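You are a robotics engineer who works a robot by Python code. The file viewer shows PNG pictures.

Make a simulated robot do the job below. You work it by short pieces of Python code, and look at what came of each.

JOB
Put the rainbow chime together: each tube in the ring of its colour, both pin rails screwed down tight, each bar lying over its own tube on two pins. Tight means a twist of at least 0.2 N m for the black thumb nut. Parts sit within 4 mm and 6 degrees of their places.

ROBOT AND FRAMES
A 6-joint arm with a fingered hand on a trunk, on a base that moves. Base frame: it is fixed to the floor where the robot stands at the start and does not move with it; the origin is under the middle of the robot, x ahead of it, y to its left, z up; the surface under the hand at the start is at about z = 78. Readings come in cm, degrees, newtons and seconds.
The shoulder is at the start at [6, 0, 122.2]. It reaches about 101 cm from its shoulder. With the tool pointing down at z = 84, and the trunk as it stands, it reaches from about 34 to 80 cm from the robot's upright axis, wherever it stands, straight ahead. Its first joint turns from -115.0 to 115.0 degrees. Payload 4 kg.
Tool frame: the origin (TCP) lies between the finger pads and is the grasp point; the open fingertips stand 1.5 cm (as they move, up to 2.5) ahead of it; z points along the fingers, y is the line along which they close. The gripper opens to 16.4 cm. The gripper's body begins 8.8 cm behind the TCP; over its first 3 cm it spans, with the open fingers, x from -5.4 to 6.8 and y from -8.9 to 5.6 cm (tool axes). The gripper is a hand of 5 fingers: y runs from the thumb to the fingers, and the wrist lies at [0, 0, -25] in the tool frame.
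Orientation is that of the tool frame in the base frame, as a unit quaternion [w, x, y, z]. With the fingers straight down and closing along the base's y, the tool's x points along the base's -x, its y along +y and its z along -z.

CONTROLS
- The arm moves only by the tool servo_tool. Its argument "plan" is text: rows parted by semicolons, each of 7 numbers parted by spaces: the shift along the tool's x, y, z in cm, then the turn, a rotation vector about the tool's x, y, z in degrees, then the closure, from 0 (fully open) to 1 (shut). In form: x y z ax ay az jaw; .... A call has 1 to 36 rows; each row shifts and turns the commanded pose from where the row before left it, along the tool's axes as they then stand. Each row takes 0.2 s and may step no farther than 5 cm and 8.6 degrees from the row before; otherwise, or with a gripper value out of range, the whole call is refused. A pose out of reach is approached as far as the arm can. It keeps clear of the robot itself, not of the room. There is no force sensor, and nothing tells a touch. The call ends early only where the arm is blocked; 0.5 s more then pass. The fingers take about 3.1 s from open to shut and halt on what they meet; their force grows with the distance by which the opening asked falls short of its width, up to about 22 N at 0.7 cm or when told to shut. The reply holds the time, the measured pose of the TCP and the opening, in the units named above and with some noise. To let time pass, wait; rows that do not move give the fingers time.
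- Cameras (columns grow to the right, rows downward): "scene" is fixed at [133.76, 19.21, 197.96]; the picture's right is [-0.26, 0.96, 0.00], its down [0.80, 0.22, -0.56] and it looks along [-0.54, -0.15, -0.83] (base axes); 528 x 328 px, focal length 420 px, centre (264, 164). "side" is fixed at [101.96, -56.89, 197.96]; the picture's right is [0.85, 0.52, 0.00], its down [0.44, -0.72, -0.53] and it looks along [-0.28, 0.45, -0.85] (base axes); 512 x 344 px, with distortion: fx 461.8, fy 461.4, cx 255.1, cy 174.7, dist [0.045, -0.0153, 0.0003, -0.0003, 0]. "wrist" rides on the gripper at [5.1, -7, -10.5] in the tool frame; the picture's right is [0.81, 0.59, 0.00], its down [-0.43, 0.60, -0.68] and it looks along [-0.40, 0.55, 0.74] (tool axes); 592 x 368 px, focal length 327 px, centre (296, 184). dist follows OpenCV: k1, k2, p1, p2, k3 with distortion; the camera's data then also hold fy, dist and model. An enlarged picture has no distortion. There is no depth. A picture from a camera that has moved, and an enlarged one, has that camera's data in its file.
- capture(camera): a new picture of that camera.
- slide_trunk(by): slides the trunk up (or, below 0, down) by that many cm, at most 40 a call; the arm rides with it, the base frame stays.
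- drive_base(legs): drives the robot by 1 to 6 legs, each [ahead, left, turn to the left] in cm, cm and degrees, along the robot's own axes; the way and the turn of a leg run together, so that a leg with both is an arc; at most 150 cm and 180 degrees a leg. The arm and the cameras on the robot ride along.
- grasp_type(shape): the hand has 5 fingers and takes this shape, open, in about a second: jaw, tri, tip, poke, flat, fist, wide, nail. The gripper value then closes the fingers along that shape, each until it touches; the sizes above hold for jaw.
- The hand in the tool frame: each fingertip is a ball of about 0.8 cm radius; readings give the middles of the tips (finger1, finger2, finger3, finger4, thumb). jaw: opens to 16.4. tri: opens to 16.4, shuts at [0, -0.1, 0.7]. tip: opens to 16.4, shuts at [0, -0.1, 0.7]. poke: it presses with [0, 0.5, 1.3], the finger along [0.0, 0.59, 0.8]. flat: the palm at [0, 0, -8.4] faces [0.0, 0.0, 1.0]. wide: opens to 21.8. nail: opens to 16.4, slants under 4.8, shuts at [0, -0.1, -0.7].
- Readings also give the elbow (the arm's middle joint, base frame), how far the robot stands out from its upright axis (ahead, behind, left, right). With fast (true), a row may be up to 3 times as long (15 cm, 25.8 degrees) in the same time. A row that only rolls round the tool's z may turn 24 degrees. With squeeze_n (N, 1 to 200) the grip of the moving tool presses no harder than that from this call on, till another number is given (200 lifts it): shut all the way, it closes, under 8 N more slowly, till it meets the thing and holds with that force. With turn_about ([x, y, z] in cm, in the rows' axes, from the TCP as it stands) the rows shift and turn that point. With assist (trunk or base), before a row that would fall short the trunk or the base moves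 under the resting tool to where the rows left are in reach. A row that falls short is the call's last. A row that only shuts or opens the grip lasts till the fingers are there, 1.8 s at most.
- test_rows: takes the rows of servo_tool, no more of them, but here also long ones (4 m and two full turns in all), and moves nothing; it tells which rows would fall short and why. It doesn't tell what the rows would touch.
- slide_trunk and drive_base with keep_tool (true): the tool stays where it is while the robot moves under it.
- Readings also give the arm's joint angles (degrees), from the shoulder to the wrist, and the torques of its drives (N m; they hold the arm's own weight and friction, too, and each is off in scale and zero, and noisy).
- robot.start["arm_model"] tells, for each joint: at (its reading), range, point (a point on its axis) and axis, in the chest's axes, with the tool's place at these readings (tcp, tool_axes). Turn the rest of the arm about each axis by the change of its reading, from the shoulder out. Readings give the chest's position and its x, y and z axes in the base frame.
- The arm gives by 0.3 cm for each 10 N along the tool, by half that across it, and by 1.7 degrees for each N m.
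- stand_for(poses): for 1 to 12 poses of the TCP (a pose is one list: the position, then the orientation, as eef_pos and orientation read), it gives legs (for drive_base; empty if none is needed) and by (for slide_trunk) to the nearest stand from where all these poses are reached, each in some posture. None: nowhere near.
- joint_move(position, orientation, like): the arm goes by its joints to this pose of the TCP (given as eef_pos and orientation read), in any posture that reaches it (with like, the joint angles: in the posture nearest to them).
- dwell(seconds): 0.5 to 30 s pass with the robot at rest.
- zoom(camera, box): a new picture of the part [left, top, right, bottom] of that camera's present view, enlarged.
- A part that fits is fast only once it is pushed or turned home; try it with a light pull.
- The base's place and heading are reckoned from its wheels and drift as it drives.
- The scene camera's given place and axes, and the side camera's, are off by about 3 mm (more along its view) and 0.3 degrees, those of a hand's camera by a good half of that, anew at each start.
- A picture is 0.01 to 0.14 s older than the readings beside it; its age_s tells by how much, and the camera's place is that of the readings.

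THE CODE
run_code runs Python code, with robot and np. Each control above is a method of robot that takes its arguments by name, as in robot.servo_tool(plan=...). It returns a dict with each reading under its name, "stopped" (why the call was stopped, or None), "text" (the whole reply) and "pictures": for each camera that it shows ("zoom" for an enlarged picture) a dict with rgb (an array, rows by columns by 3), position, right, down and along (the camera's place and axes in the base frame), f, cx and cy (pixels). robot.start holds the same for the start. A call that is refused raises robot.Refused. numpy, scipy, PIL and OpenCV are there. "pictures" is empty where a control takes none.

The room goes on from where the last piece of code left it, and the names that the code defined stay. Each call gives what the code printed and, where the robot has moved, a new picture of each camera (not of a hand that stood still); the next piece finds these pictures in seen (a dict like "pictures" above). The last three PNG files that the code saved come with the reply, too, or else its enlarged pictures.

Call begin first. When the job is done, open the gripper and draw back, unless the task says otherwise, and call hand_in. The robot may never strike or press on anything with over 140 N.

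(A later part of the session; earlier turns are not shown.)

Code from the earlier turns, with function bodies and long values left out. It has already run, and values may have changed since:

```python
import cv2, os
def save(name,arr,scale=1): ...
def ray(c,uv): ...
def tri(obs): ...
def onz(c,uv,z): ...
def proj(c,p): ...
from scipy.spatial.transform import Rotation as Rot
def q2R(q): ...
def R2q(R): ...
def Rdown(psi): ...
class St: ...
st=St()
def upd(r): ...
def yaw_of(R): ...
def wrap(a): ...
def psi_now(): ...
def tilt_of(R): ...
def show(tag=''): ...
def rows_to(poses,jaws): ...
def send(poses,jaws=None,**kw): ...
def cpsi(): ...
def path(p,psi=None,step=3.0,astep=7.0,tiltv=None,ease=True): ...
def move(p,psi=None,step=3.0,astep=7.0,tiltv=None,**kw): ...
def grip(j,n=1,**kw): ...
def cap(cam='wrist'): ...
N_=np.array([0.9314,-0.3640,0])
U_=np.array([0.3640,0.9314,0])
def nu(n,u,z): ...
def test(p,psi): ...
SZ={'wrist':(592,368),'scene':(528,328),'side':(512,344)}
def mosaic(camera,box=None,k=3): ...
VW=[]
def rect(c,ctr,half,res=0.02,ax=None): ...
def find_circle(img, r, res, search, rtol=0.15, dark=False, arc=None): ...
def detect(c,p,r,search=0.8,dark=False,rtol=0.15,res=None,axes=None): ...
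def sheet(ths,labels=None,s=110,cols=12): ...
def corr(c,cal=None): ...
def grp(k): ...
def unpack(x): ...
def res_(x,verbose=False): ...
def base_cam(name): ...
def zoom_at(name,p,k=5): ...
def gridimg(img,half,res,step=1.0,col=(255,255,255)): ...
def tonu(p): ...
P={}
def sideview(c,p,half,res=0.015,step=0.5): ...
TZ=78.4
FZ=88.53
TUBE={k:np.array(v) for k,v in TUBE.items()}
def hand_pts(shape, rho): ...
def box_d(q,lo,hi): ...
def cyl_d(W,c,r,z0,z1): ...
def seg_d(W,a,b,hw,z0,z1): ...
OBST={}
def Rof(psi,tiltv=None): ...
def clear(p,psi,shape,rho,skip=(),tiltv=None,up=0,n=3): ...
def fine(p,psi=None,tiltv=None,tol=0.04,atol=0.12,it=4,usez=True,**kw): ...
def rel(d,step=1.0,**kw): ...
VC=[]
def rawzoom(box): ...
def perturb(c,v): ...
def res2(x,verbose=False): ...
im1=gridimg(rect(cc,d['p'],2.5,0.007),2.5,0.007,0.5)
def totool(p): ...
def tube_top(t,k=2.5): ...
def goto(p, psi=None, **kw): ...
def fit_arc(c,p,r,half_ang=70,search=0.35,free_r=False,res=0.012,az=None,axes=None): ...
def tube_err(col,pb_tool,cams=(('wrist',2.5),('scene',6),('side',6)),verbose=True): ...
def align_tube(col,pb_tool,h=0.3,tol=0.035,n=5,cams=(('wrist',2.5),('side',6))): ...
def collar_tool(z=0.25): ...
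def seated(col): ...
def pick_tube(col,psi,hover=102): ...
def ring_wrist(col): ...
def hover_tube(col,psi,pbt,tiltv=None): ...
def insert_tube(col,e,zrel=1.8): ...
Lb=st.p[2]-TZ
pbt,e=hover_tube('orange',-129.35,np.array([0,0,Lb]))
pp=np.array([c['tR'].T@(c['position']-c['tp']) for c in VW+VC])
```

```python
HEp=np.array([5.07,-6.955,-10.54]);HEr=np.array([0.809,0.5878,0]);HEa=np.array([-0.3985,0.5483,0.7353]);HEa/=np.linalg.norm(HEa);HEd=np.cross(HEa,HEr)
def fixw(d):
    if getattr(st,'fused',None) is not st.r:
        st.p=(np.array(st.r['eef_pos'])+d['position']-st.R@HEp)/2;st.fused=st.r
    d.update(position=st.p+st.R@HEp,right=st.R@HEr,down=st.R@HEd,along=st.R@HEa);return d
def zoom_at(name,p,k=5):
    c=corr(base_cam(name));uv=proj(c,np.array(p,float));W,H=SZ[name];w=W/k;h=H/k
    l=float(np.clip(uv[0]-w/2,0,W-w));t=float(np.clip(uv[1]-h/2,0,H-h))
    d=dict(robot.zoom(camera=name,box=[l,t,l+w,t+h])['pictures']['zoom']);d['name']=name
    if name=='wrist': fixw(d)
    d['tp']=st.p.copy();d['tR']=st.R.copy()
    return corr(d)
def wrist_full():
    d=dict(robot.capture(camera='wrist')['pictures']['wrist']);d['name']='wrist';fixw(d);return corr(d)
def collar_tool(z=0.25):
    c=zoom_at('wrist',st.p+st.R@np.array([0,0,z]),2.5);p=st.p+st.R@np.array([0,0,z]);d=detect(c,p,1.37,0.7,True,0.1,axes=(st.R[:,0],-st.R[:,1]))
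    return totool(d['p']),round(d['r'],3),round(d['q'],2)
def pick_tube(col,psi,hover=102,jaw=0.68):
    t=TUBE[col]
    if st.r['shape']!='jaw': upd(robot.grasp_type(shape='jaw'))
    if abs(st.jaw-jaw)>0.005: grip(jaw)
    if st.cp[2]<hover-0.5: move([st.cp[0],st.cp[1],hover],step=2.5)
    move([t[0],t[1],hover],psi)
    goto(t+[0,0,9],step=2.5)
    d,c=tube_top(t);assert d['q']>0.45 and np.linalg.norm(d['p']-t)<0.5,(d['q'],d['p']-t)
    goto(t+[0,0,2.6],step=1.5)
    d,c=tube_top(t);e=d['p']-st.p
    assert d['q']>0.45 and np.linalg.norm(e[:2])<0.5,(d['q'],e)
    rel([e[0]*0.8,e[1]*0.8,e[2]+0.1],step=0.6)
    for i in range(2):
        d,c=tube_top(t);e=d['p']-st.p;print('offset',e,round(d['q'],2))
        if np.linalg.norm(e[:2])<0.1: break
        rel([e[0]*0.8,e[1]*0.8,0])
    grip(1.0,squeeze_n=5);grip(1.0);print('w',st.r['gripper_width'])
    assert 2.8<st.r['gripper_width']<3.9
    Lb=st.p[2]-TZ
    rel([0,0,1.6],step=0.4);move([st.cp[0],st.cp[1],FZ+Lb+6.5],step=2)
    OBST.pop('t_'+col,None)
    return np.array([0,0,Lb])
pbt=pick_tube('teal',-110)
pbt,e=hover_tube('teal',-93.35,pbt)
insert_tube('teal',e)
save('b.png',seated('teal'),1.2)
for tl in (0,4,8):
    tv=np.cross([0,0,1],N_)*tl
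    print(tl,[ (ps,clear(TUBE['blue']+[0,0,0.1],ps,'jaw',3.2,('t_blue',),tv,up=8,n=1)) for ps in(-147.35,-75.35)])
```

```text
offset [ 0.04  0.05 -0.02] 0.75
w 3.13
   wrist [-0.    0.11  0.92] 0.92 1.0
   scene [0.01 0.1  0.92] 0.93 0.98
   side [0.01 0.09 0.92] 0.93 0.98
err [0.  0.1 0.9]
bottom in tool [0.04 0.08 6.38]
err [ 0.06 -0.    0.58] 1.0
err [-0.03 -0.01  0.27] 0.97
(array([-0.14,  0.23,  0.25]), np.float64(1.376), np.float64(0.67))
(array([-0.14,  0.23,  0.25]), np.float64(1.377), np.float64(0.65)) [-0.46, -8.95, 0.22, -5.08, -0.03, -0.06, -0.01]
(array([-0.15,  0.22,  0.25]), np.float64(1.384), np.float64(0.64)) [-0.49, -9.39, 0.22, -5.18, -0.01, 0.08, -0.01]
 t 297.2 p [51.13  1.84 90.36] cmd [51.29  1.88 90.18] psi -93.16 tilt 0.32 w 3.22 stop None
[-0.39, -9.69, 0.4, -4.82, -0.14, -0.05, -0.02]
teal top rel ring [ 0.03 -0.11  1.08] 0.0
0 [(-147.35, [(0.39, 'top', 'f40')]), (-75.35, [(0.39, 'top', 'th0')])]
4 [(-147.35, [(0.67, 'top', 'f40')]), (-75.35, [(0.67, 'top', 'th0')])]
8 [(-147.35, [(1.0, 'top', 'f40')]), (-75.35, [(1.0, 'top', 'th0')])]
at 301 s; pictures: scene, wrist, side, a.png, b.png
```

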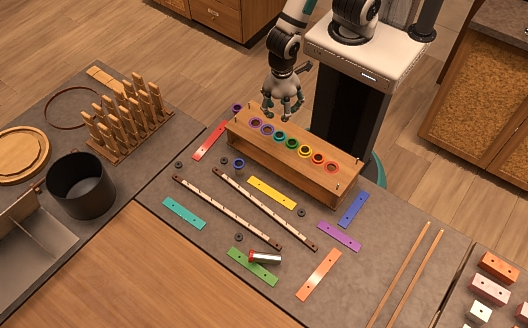

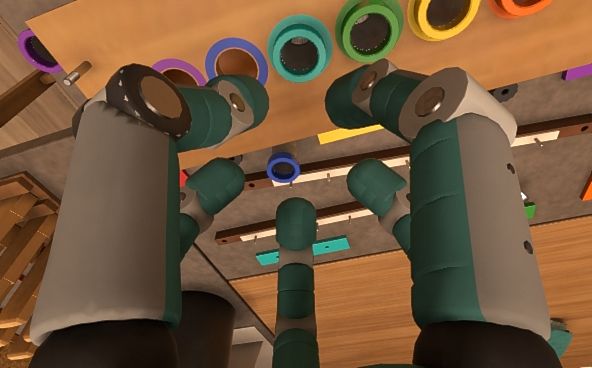

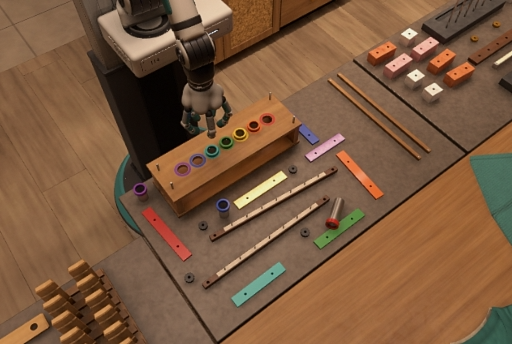

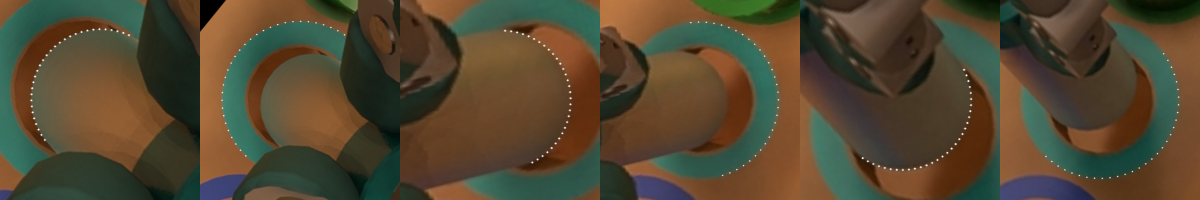

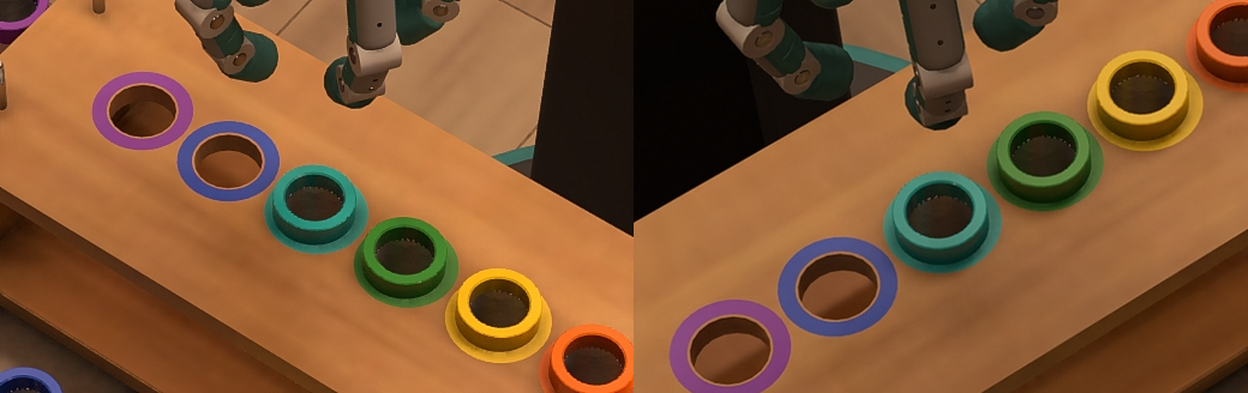

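```python
t=TUBE['blue'];ps=-75.35
move([t[0],t[1],102],ps)
goto(t+[0,0,9],step=2.5)
d,c=tube_top(t);print(d['p']-t,d['q'])
goto(t+[0,0,2.6]+N_*0.1,step=1.2);show()
d,c=tube_top(t);e=d['p']-st.p;print(e,d['q'],st.r['joint torques'])
w=wrist_full()
a=zoom_at('scene',t+[0,0,3],6);b=zoom_at('side',t+[0,0,3],6);save('b.png',np.hstack([a['rgb'],b['rgb'][:328]]),1.5)
```

```text
[ 0.01 -0.11  0.  ] 0.6666666666666666
 t 306.8 p [62.1  -8.86 86.67] cmd [62.31 -8.85 86.65] psi -75.46 tilt 0.26 w 4.78 stop None
[-0.24 -0.19 -2.66] 0.5416666666666666 [-0.09, -14.25, 0.37, -6.21, 0.04, 0.12, -0.08]
at 307 s; pictures: scene, wrist, side, b.png
```

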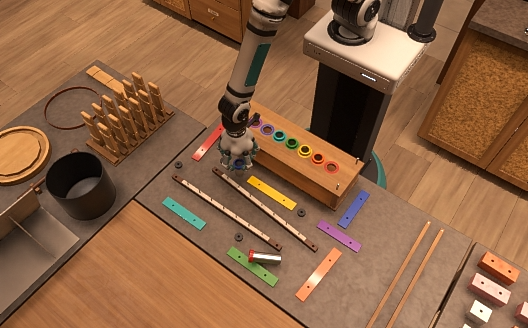

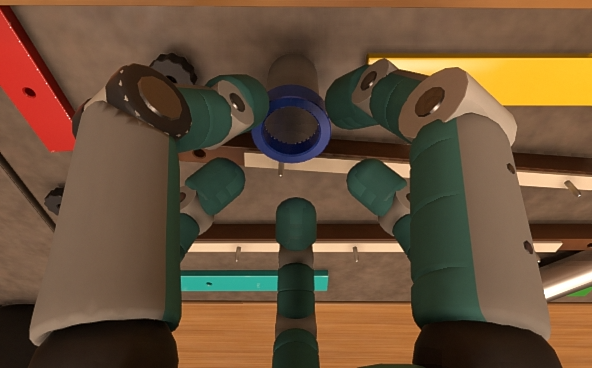

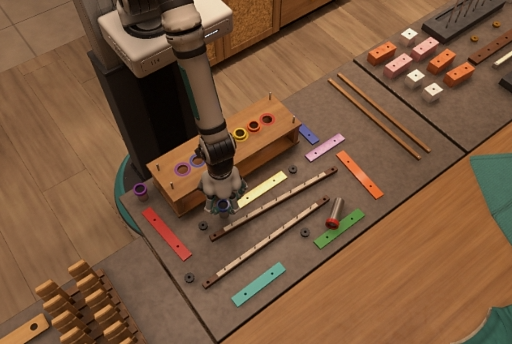

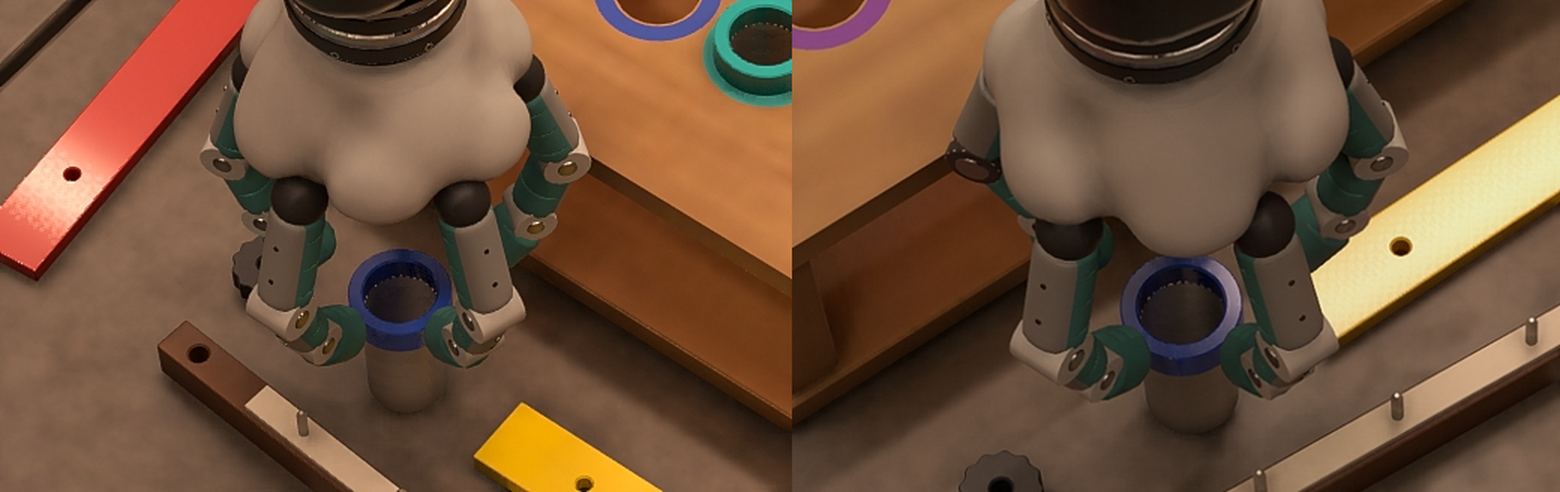

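```python
rel([e[0]+0.08*N_[0],e[1]+0.08*N_[1],0])
rel([0,0,-1.3],step=0.3);print(st.r['joint torques'],st.r['fingertips'])
rel([0,0,t[2]+0.15-st.p[2]],step=0.3);print(st.r['joint torques'],st.r['fingertips'])
d,c=tube_top(t);e=d['p']-st.p;print('offset',e,round(d['q'],2))
assert np.linalg.norm(e[:2])<0.25
grip(1.0,squeeze_n=5);grip(1.0);print('w',st.r['gripper_width'],st.r['fingertips'])
Lb=st.p[2]-TZ
rel(np.array([0,0,1.6])+N_*0.3,step=0.4);move(np.r_[st.cp[:2],FZ+Lb+6.5]+N_*1.0,step=1.5)
OBST.pop('t_blue',None)
pbt,e=hover_tube('blue',-93.35,np.array([0,0,Lb]))
insert_tube('blue',e)
save('b.png',seated('blue'),1.2)
t=TUBE['purple']
for tl in (8,12,16,20):
    res=[]
    for da in(0,-20,-40):
        dirn=Rot.from_euler('z',da,degrees=True).apply(-U_)
        tv=np.cross([0,0,1],dirn)*tl
        res+=[(clear(t+[0,0,0.1]+dirn*0.7*np.sin(np.radians(tl)),ps,'jaw',3.1,('t_purple',),tv,up=8,n=1)[0],ps,da) for ps in range(-200,-128,4)]
    print(tl,sorted(res,reverse=True)[:3])
```

```text
[-0.09, -14.69, 0.17, -6.1, -0.05, -0.02, -0.07] [[3.09, -0.98, 0.69], [1.93, 2.71, 0.66], [-1.88, 2.53, 0.66], [-3.1, -1.05, 0.65], [0.02, -3.18, 0.72]]
[-0.04, -14.63, 0.14, -5.86, -0.04, -0.04, -0.07] [[3.09, -0.98, 0.69], [1.93, 2.71, 0.66], [-1.88, 2.53, 0.66], [-3.1, -1.05, 0.65], [0.02, -3.18, 0.72]]
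offset [-0.03  0.14 -0.23] 0.6
w 2.8 [[2.33, -0.8, 0.72], [1.47, 2.1, 0.71], [-1.51, 1.96, 0.67], [-2.11, -0.65, 0.71], [-0.06, -2.19, 0.66]]
   wrist [ 0.23 -0.09  1.11] 0.9 1.0
   scene [ 0.21 -0.08  1.11] 0.89 1.0
   side [ 0.18 -0.04  1.11] 0.9 1.0
err [ 0.21 -0.07  1.14]
bottom in tool [0.12 0.13 5.95]
err [0.11 0.01 0.6 ] 0.98
err [-0.1   0.01  0.38] 0.92
err [-0.04 -0.02  0.31] 0.9
(array([0.07, 0.28, 0.25]), np.float64(1.342), np.float64(0.67))
(array([0.06, 0.29, 0.25]), np.float64(1.34), np.float64(0.64)) [-0.36, -9.42, 0.01, -5.19, -0.03, -0.02, -0.02]
(array([0.07, 0.25, 0.25]), np.float64(1.375), np.float64(0.61)) [-0.57, -9.69, 0.19, -5.24, 0.06, -0.11, -0.04]
 t 325.0 p [49.23 -2.71 90.28] cmd [49.54 -2.59 90.11] psi -93.00 tilt 0.26 w 2.89 stop None
[-0.76, -9.87, 0.24, -4.31, 0.08, 0.01, 0.01]
blue top rel ring [0.1  0.08 1.13] 0.03
8 [((-0.23, 'top', 'f10'), -168, 0), ((-0.26, 'top', 'f10'), -168, -20), ((-0.33, 'top', 'th1'), -172, -40)]
12 [((0.12, 'top', 'th0'), -168, 0), ((0.11, 'top', 'f10'), -168, -20), ((-0.04, 'top', 'th1'), -172, -40)]
16 [((0.56, 'top', 'f10'), -168, -20), ((0.46, 'top', 'th0'), -168, 0), ((0.35, 'top', 'f10'), -168, -40)]
20 [((0.92, 'top', 'th1'), -168, -20), ((0.85, 'top', 'th1'), -168, 0), ((0.79, 'top', 'f11'), -164, -20)]
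at 329 s; pictures: scene, wrist, side, a.png, b.png
```

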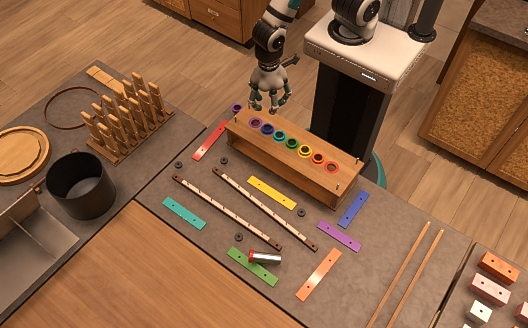

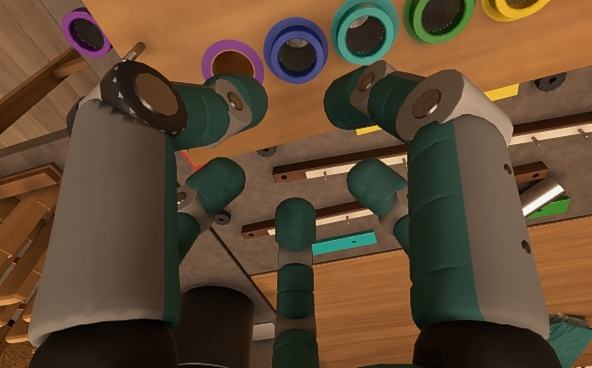

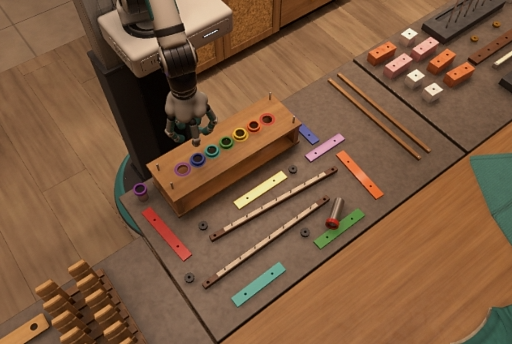

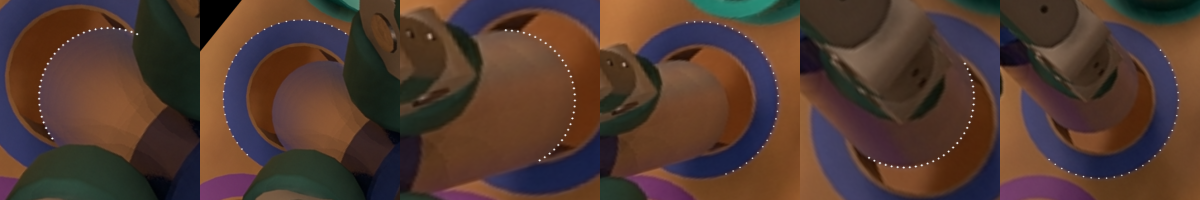

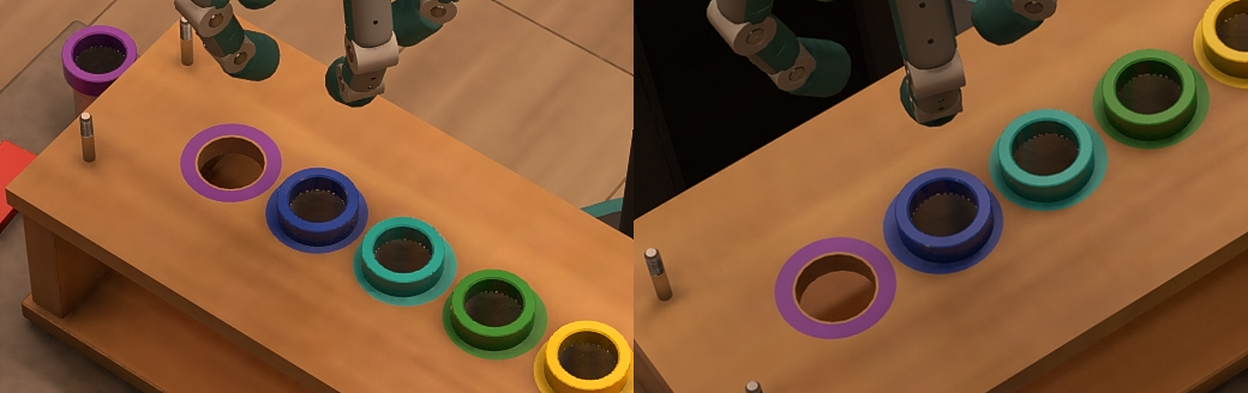

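```python
t=TUBE['purple'];ps=-168
dirn=Rot.from_euler('z',-15,degrees=True).apply(-U_);tv=np.cross([0,0,1],dirn)*17
Rg=Rof(ps,tv);tp=t+[0,0,-0.7]-Rg@np.array([0,0,0.7])
print(tp,clear(tp,ps,'jaw',3.25,('t_purple',),tv,up=12,n=3))
grip(0.69)
move([tp[0],tp[1],102],ps,tiltv=tv)
goto(tp+[0,0,9],step=2,tiltv=tv)
d,c=tube_top(t);print(d['p']-t,d['q'])
goto(tp+[0,0,3],step=1.0,tiltv=tv);show()
d,c=tube_top(t);print(d['p']-t,d['q'],tp-st.p,st.r['joint torques'])
a=zoom_at('scene',t+[0,0,5],6);b=zoom_at('side',t+[0,0,5],6);save('b.png',np.hstack([a['rgb'],b['rgb'][:328]]),1.5)
```

```text
[ 38.32 -17.03  83.47] [(0.61, 'top', 'f10'), (1.06, 'endR', 'f10'), (2.87, 'studnearR', 'f10')]
[ 0.07 -0.05  0.  ] 0.6944444444444444
 t 338.3 p [ 38.25 -16.94  86.53] cmd [ 38.46 -16.92  86.36] psi -163.96 tilt 17.24 w 5.21 stop None
[-0.04 -0.02  0.  ] 0.7083333333333334 [ 0.23 -0.06 -3.05] [-0.39, -12.4, 0.09, -4.58, 0.04, 0.51, -0.07]
at 338 s; pictures: scene, wrist, side, b.png
```

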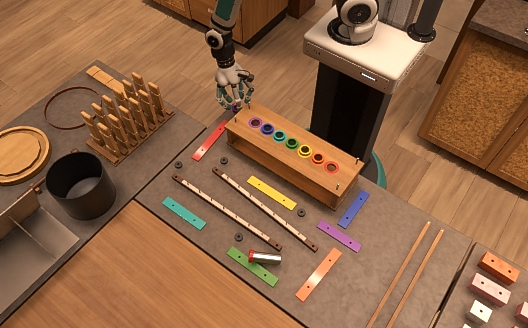

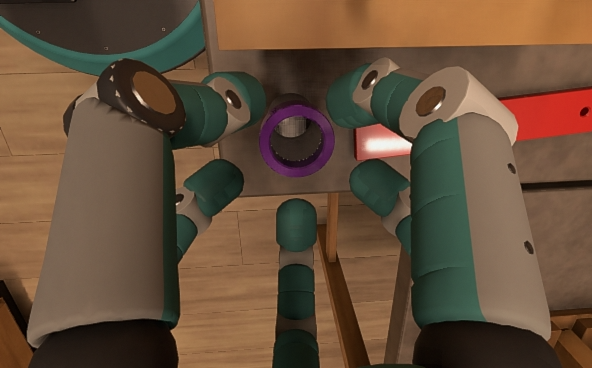

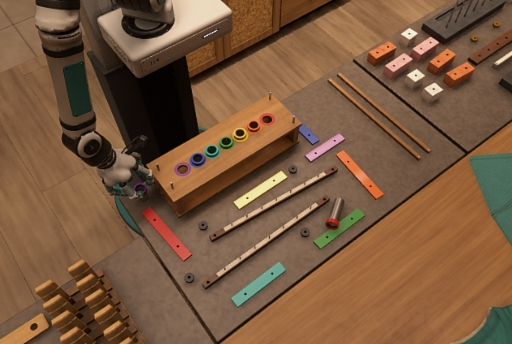

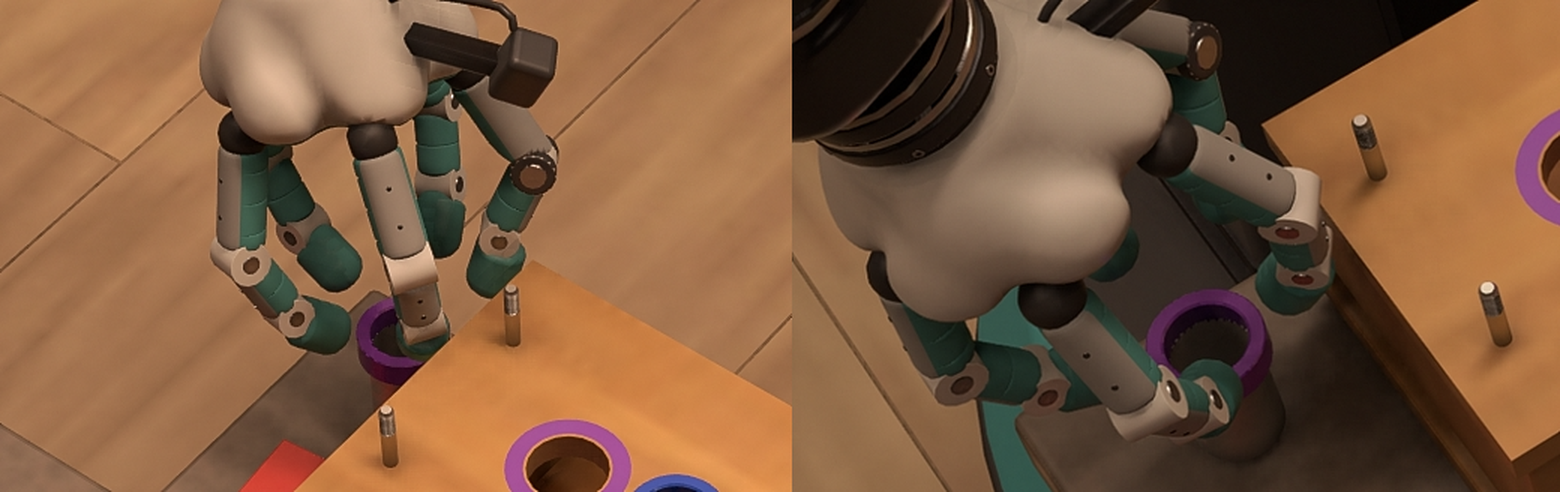

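```python
def swing(R):
    z=R[:,2];ax=np.cross([0,0,-1.],z);s=np.linalg.norm(ax)
    return np.zeros(3) if s<1e-9 else ax/s*np.degrees(np.arctan2(s,-z[2]))
def yaw_of(R):
    R0=Rot.from_rotvec(-swing(R),degrees=True).as_matrix()@R
    return np.degrees(np.arctan2(R0[1,1],R0[0,1]))-90
show()
move(st.cp+np.array([0.12,-0.06,0]),ps,tiltv=tv)
rel([0,0,-1.5],step=0.3);d,c=tube_top(t);print(d['p']-t,d['q'],tp-st.p,st.r['joint torques'],st.r['fingertips'])
rel([0,0,tp[2]-st.p[2]],step=0.3);d,c=tube_top(t);print(d['p']-t,d['q'],tp-st.p,st.r['joint torques'],st.r['fingertips'])
e=tp-st.p+d['p']-t
if np.linalg.norm(e[:2])>0.1: rel([e[0],e[1],0])
grip(1.0,squeeze_n=4);grip(1.0);print('w',st.r['gripper_width'],st.r['fingertips'])
d,c=tube_top(t);print(d['p']-t,d['q'],d['r'])
a=zoom_at('side',t+[0,0,-1],6)
save('b.png',np.hstack([c['rgb'][:344],a['rgb']]),1.4)
```

```text
t 338.3 p [ 38.1  -16.97  86.52] cmd [ 38.46 -16.92  86.36] psi -165.25 tilt 17.24 w 5.21 stop None
[0.05 0.01 0.  ] 0.7916666666666666 [ 0.06  0.05 -1.45] [0.13, -13.31, -0.1, -4.47, 0.13, 0.38, -0.07] [[3.19, -0.92, 0.73], [2.05, 2.67, 0.64], [-1.87, 2.64, 0.58], [-3.18, -1.01, 0.6], [0.0, -3.46, 0.61]]
[ 0.03 -0.11  0.  ] 0.7916666666666666 [0.04 0.19 0.04] [-0.48, -13.51, 0.25, -4.24, 0.15, 0.32, -0.08] [[3.19, -0.92, 0.73], [2.05, 2.67, 0.64], [-1.87, 2.64, 0.58], [-3.18, -1.01, 0.6], [0.0, -3.46, 0.61]]
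w 3.29 [[2.3, -0.69, 0.66], [1.39, 1.99, 0.7], [-1.47, 2.03, 0.68], [-2.25, -0.8, 0.57], [0.01, -2.53, 0.69]]
[0.07 0.01 0.  ] 0.7361111111111112 1.3688054667248863
Traceback (most recent call last):
  File "code35", line 17, in <module>
    save('b.png',np.hstack([c['rgb'][:344],a['rgb']]),1.4)
                 ~~~~~~~~~^^^^^^^^^^^^^^^^^^^^^^^^^^^
ValueError: all the input array dimensions except for the concatenation axis must match exactly, but along dimension 0, the array at index 0 has size 344 and the array at index 1 has size 346
at 344 s; pictures: scene, wrist, side, 511_zoom.png, 515_zoom.png, 516_zoom.png
```

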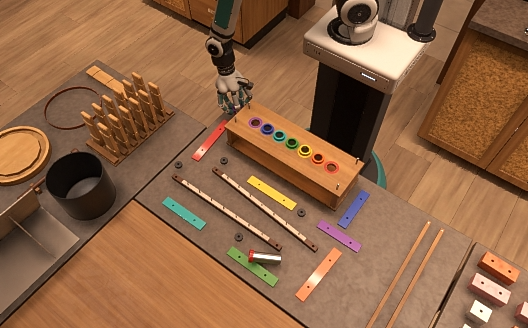

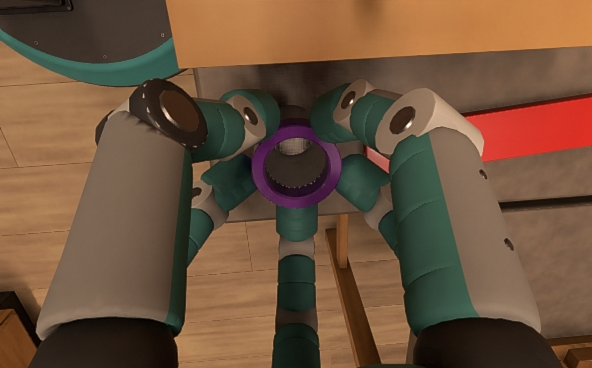

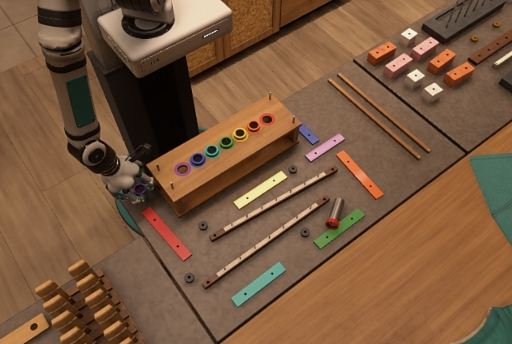

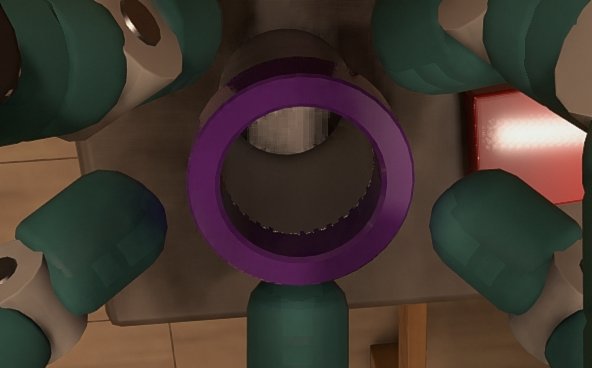

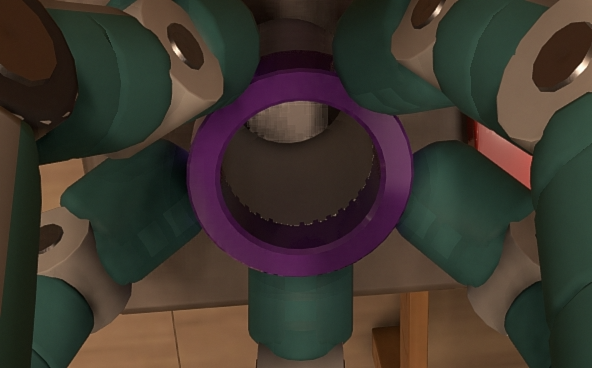

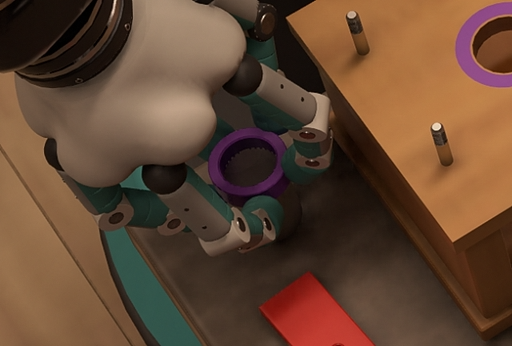

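```python
def hs(ims):
    h=min(i.shape[0] for i in ims);return np.hstack([i[:h] for i in ims])
pbt=totool(np.r_[t[:2]+[0.07,0.01],TZ]);ptt=totool(d['p']);print(pbt,ptt)
rel([0,0,1.2],step=0.3)
tt=st.p+st.R@ptt;d,c=tube_top(tt);print(totool(d['p'])-ptt,d['q'],d['r'])
rel(dirn*0.6+[0,0,2],step=0.7);move(np.r_[st.cp[:2],FZ+5.1+7],ps,tiltv=tv,step=2)
tt=st.p+st.R@ptt;d,c=tube_top(tt);print(totool(d['p'])-ptt,d['q'],d['r'])
OBST.pop('t_purple',None)
g=P['ring_purple']
for h in(2.0,2.3): print(clear(g+[0,0,h],ps,'jaw',3.2,(),tv,up=6,n=4))
def hover_tube(col,psi,pbt,tiltv=None):
    g=P['ring_'+col];R=Rof(psi,tiltv)
    tp=g-R@pbt
    move([tp[0]+0.2,tp[1],st.cp[2]],psi,tiltv=tiltv)
    goto(tp+[0,0,1.0],psi,step=1.2,tiltv=tiltv)
    e,ths,ims=tube_err(col,pbt);print('err',e)
    save('a.png',sheet(ths,None,200,6));save('b.png',hs(ims))
    assert e is not None and np.linalg.norm(e[:2])<0.6
    dr=ring_wrist(col);assert dr['q']>0.45
    pbt=totool(dr['p']+e);print('bottom in tool',pbt)
    for h in (0.6,0.3,0.3,0.3):
        rel([-e[0]*0.85,-e[1]*0.85,min(0,h-e[2])])
        dr=ring_wrist(col);e=st.p+st.R@pbt-dr['p'];print('err',e,round(dr['q'],2))
        if h<0.4 and np.linalg.norm(e[:2])<0.05: break
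    return pbt,e
pbt,e=hover_tube('purple',ps,pbt,tv)
```

```text
[-1.01  0.89  4.81] [ 0.12 -0.11 -0.06]
[ 0.03 -0.03 -0.05] 0.7083333333333334 1.3547284939196091
[-0.03  0.07  0.02] 0.6666666666666666 1.3573425329905313
[(-0.43, 'top', 'f32'), (0.35, 't_blue', 'th2'), (0.61, 'endR', 'f32'), (2.1, 'studnearR', 'f31')]
[(-0.13, 'top', 'f32'), (0.56, 't_blue', 'th2'), (0.8, 'endR', 'f32'), (2.11, 'studnearR', 'f31')]
   wrist [0.13 0.23 0.98] 0.48 0.57
   scene [0.18 0.23 0.98] 0.95 0.97
   side [-0.34  0.04  0.98] 0.46 1.0
err [0.18 0.23 0.98]
bottom in tool [-0.9   0.86  4.82]
err [-0.05  0.11  0.62] 0.66
err [ 0.07 -0.06  0.25] 0.57
err [ 0.   -0.05  0.3 ] 0.59
at 354 s; pictures: scene, wrist, side, a.png, b.png
```

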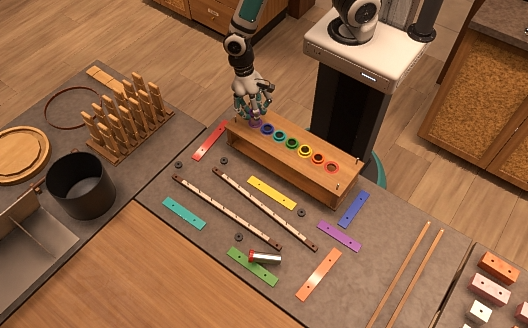

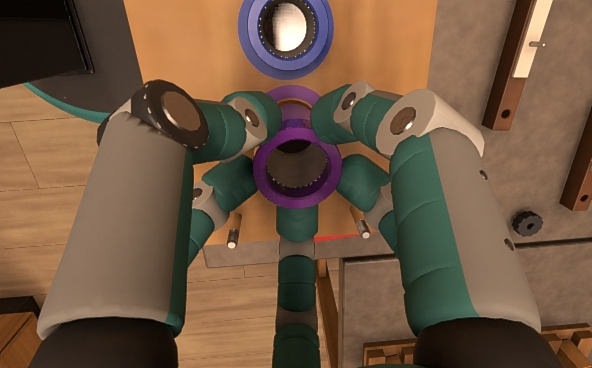

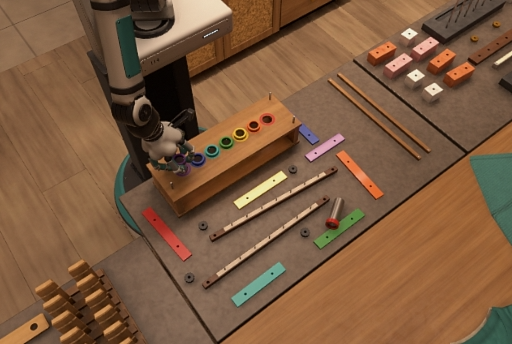

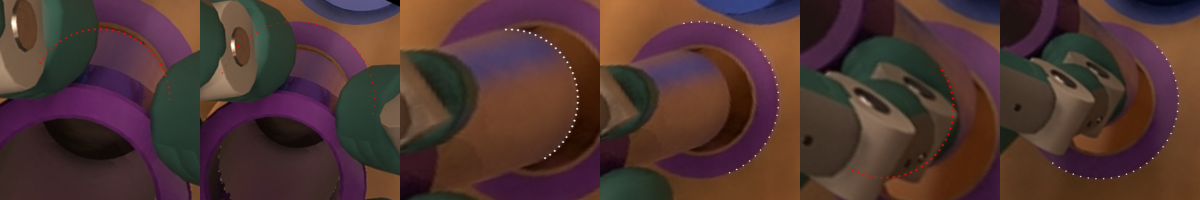

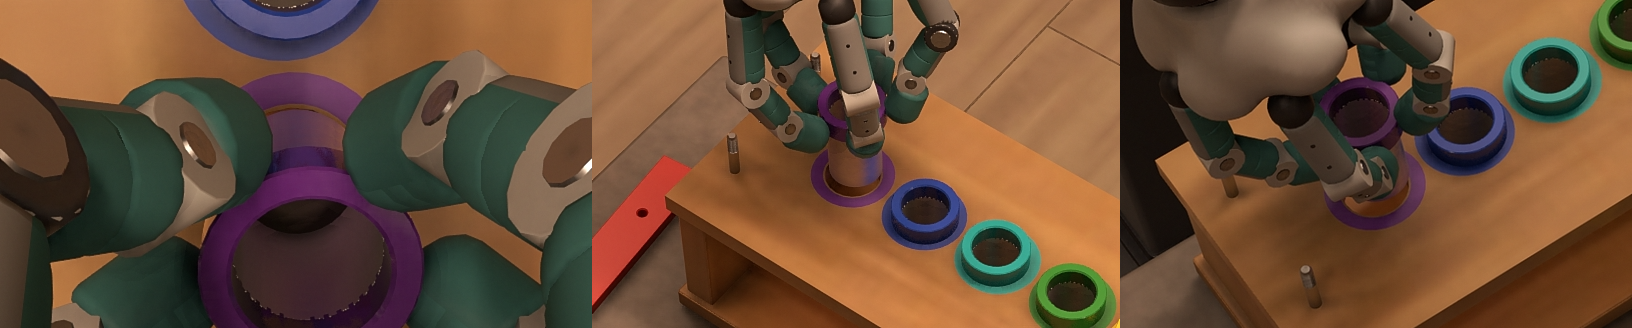

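```python
g=P['ring_purple'];c=zoom_at('scene',g,6);pb=st.p+st.R@pbt
d=fit_arc(c,pb,1.495,70,0.12);dr=fit_arc(c,g,2.365,85);print(d['p']-dr['p'],d['q'])
def coll():
    c=zoom_at('wrist',st.p,2.5);tt=st.p+st.R@ptt;d=detect(c,tt,1.37,0.6,True,0.1);return totool(d['p'])-ptt
c0=coll();print(c0)
rel([0,0.03,-0.8],step=0.2);c1=coll();print(c1,st.r['joint torques']);assert np.linalg.norm(c1-c0)<0.2
rel([0,0,-0.8],step=0.3);c1=coll();print(c1,st.r['joint torques']);assert np.linalg.norm(c1-c0)<0.2
rel([0,0,FZ+2.5-st.p[2]],step=0.4);show();print(coll(),st.r['joint torques'])
grip(0.72);rel([0,0,3],step=0.8);move([st.cp[0],st.cp[1],102],ps,step=2.5)
OBST['t_purple']=lambda W:cyl_d(W,P['ring_purple'],1.9,FZ,FZ+1.2)
move(nu(72,45,102),-110)
save('b.png',seated('purple'),1.2)
```

```text
[ 0.1  -0.04  0.3 ] 0.39344262295081966
[-0.02  0.08 -0.02]
[-0.02  0.08 -0.02] [-0.04, -10.79, -0.01, -5.51, 0.19, 0.29, -0.05]
[-0.02  0.08 -0.02] [-0.04, -10.99, 0.29, -4.68, 0.26, 0.33, -0.1]
 t 357.0 p [47.28 -7.57 90.96] cmd [47.5  -7.5  90.91] psi -167.81 tilt 17.18 w 3.33 stop None
[-0.02  0.08 -0.02] [-0.55, -11.06, 0.22, -4.97, 0.17, 0.32, 0.0]
purple top rel ring [-0.04 -0.    1.09] 0.01
at 365 s; pictures: scene, wrist, side, b.png
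```

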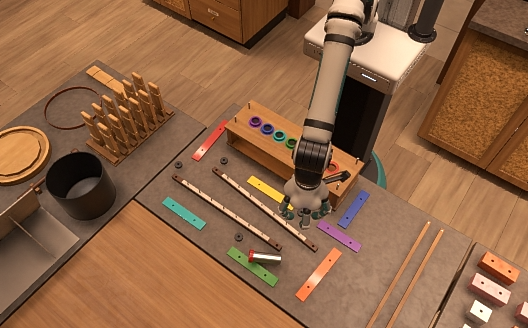

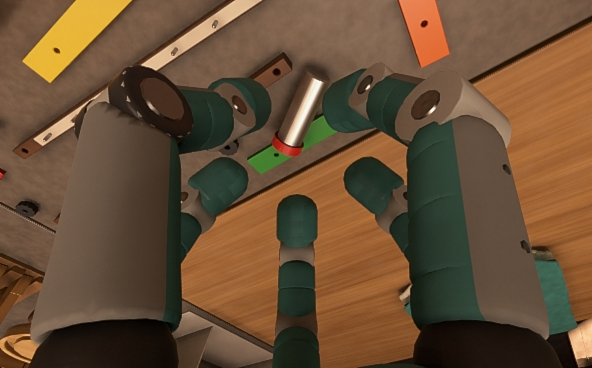

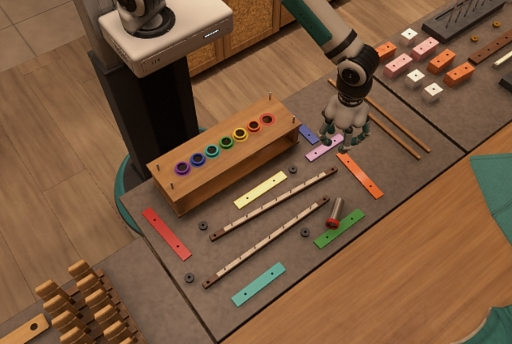

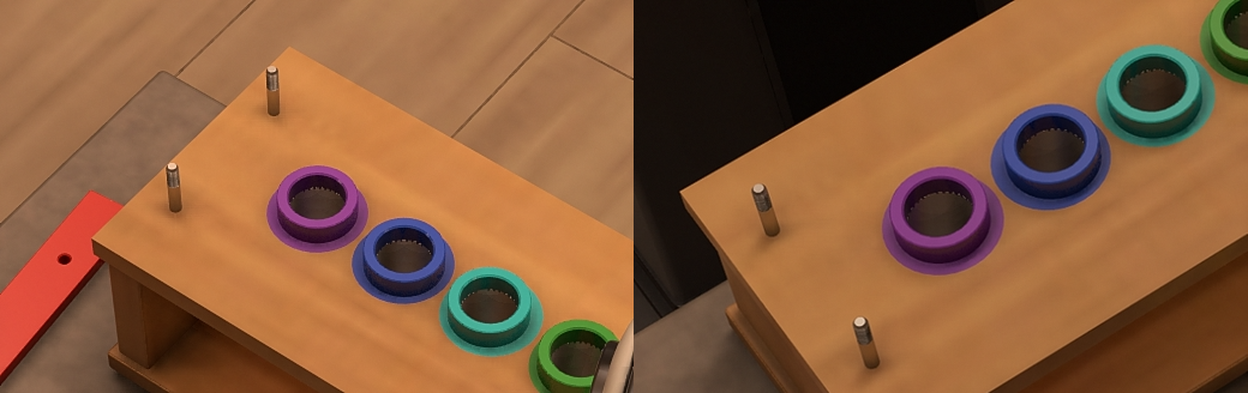

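```python
def draw_circle3(img,c,ctr,ax,r,col=(0,255,255),s=1,n=48):
    ax=np.asarray(ax)/np.linalg.norm(ax);e1=np.cross(ax,[0.3,0.5,0.81]);e1/=np.linalg.norm(e1);e2=np.cross(ax,e1)
    th=np.linspace(0,2*np.pi,n,endpoint=False);Q=np.asarray(ctr)+r*(np.cos(th)[:,None]*e1+np.sin(th)[:,None]*e2)
    for u,v in proj(c,Q)*s-0.5: cv2.circle(img,(int(u*16),int(v*16)),14,col,-1,cv2.LINE_AA,4)
def up(c,s=2): return cv2.resize(c['rgb'],None,fx=s,fy=s,interpolation=cv2.INTER_CUBIC)
ctr=np.array([89.5,8,80.2])
RC=[zoom_at('scene',ctr,6),zoom_at('side',ctr,6),zoom_at('wrist',ctr,3)]
for i,c in enumerate(RC): save('r%d.png'%i,up(c))
```

```text
at 365 s; pictures: r0.png, r1.png, r2.png
```

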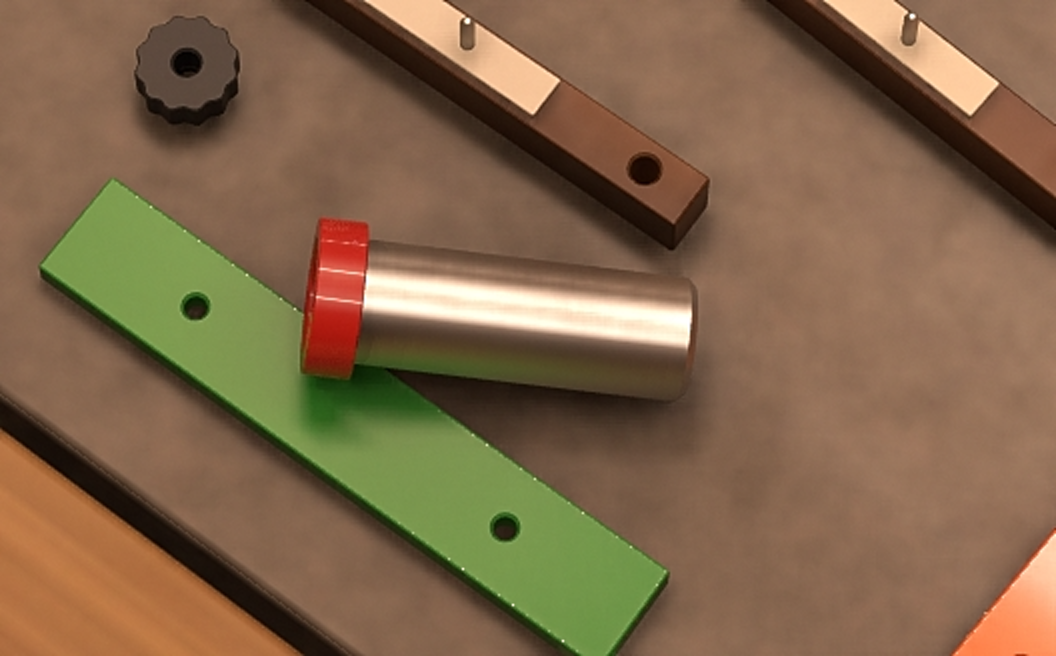

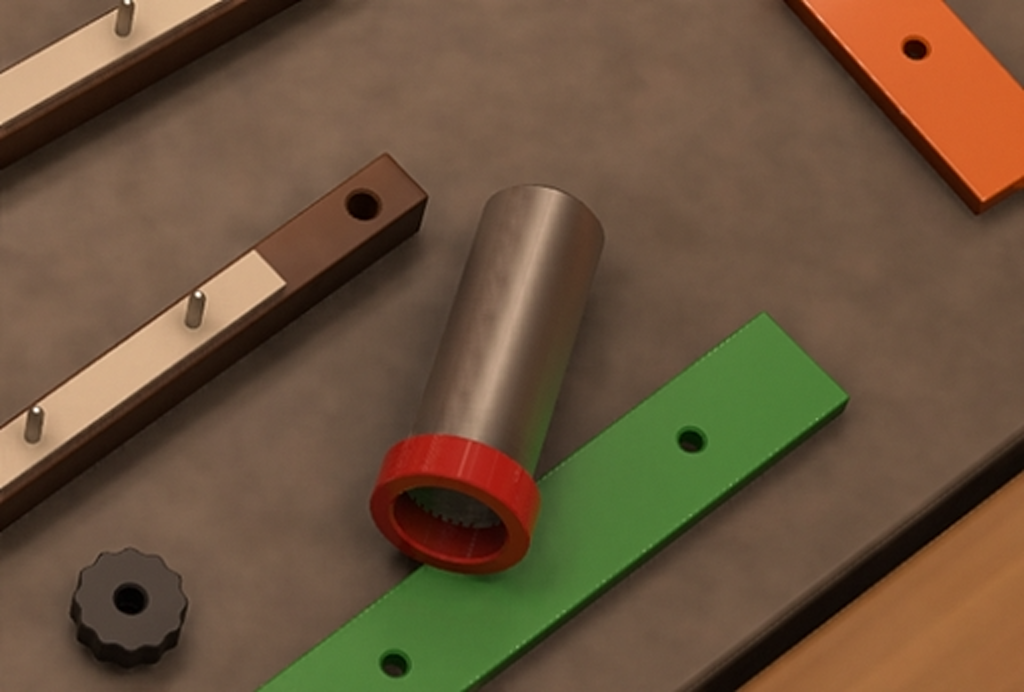

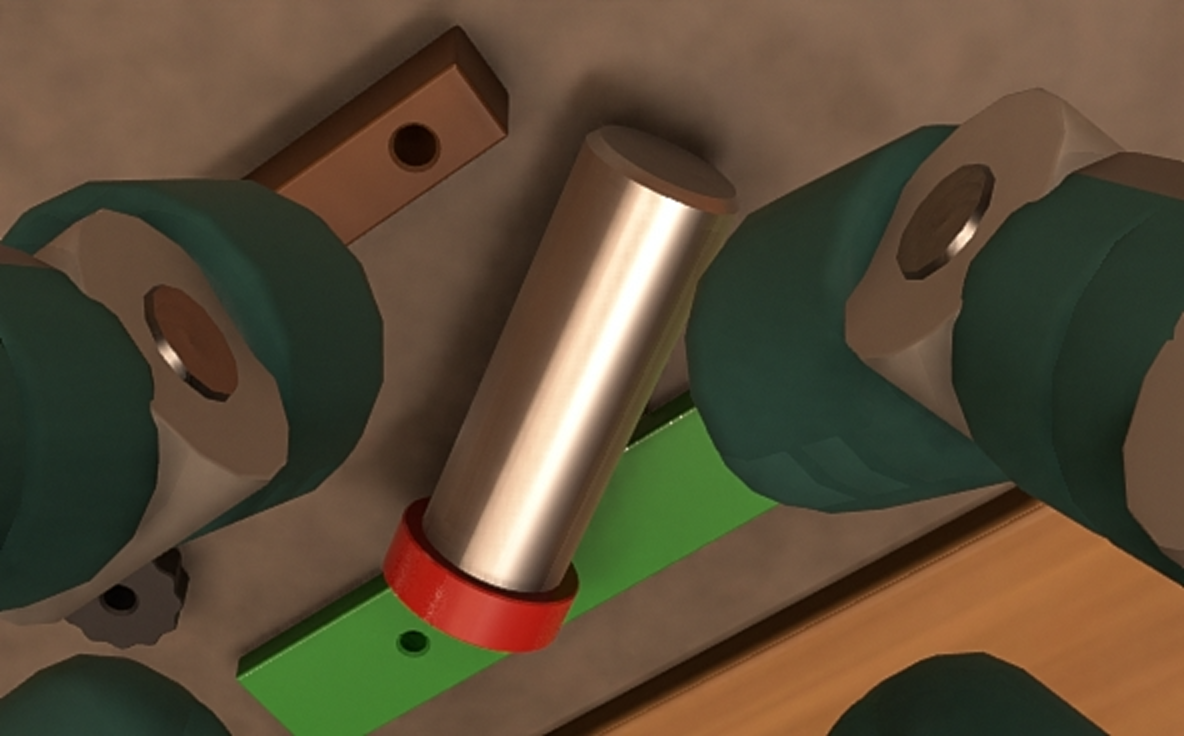

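```python
pt,e1=tri([(RC[0],(311/2,297/2)),(RC[1],(450/2,523/2))]);pbm,e2=tri([(RC[0],(688/2,340/2)),(RC[2],(664/2,165/2))])
ax=(pbm-pt)/np.linalg.norm(pbm-pt);print(pt,e1,pbm,e2,np.linalg.norm(pbm-pt),ax,np.degrees(np.arctan2(ax[1],ax[0])),tonu(pt),tonu(pbm))
ims=[]
for c in RC:
    im=up(c);draw_circle3(im,c,pt,ax,1.88,s=2);draw_circle3(im,c,pt+1.15*ax,ax,1.88,s=2);draw_circle3(im,c,pbm-0.15*ax,ax,1.5,s=2);ims.append(im[:650,250:800])
save('a.png',hs(ims))
```

```text
[90.34  2.73 80.79] 0.00619397640280852 [88.5  11.76 79.52] 0.04290832939653046 9.311248858568986 [-0.2   0.97 -0.14] 101.53554877643091 [83.15 35.42 80.79] [78.15 43.17 79.52]
at 365 s; pictures: a.png
```

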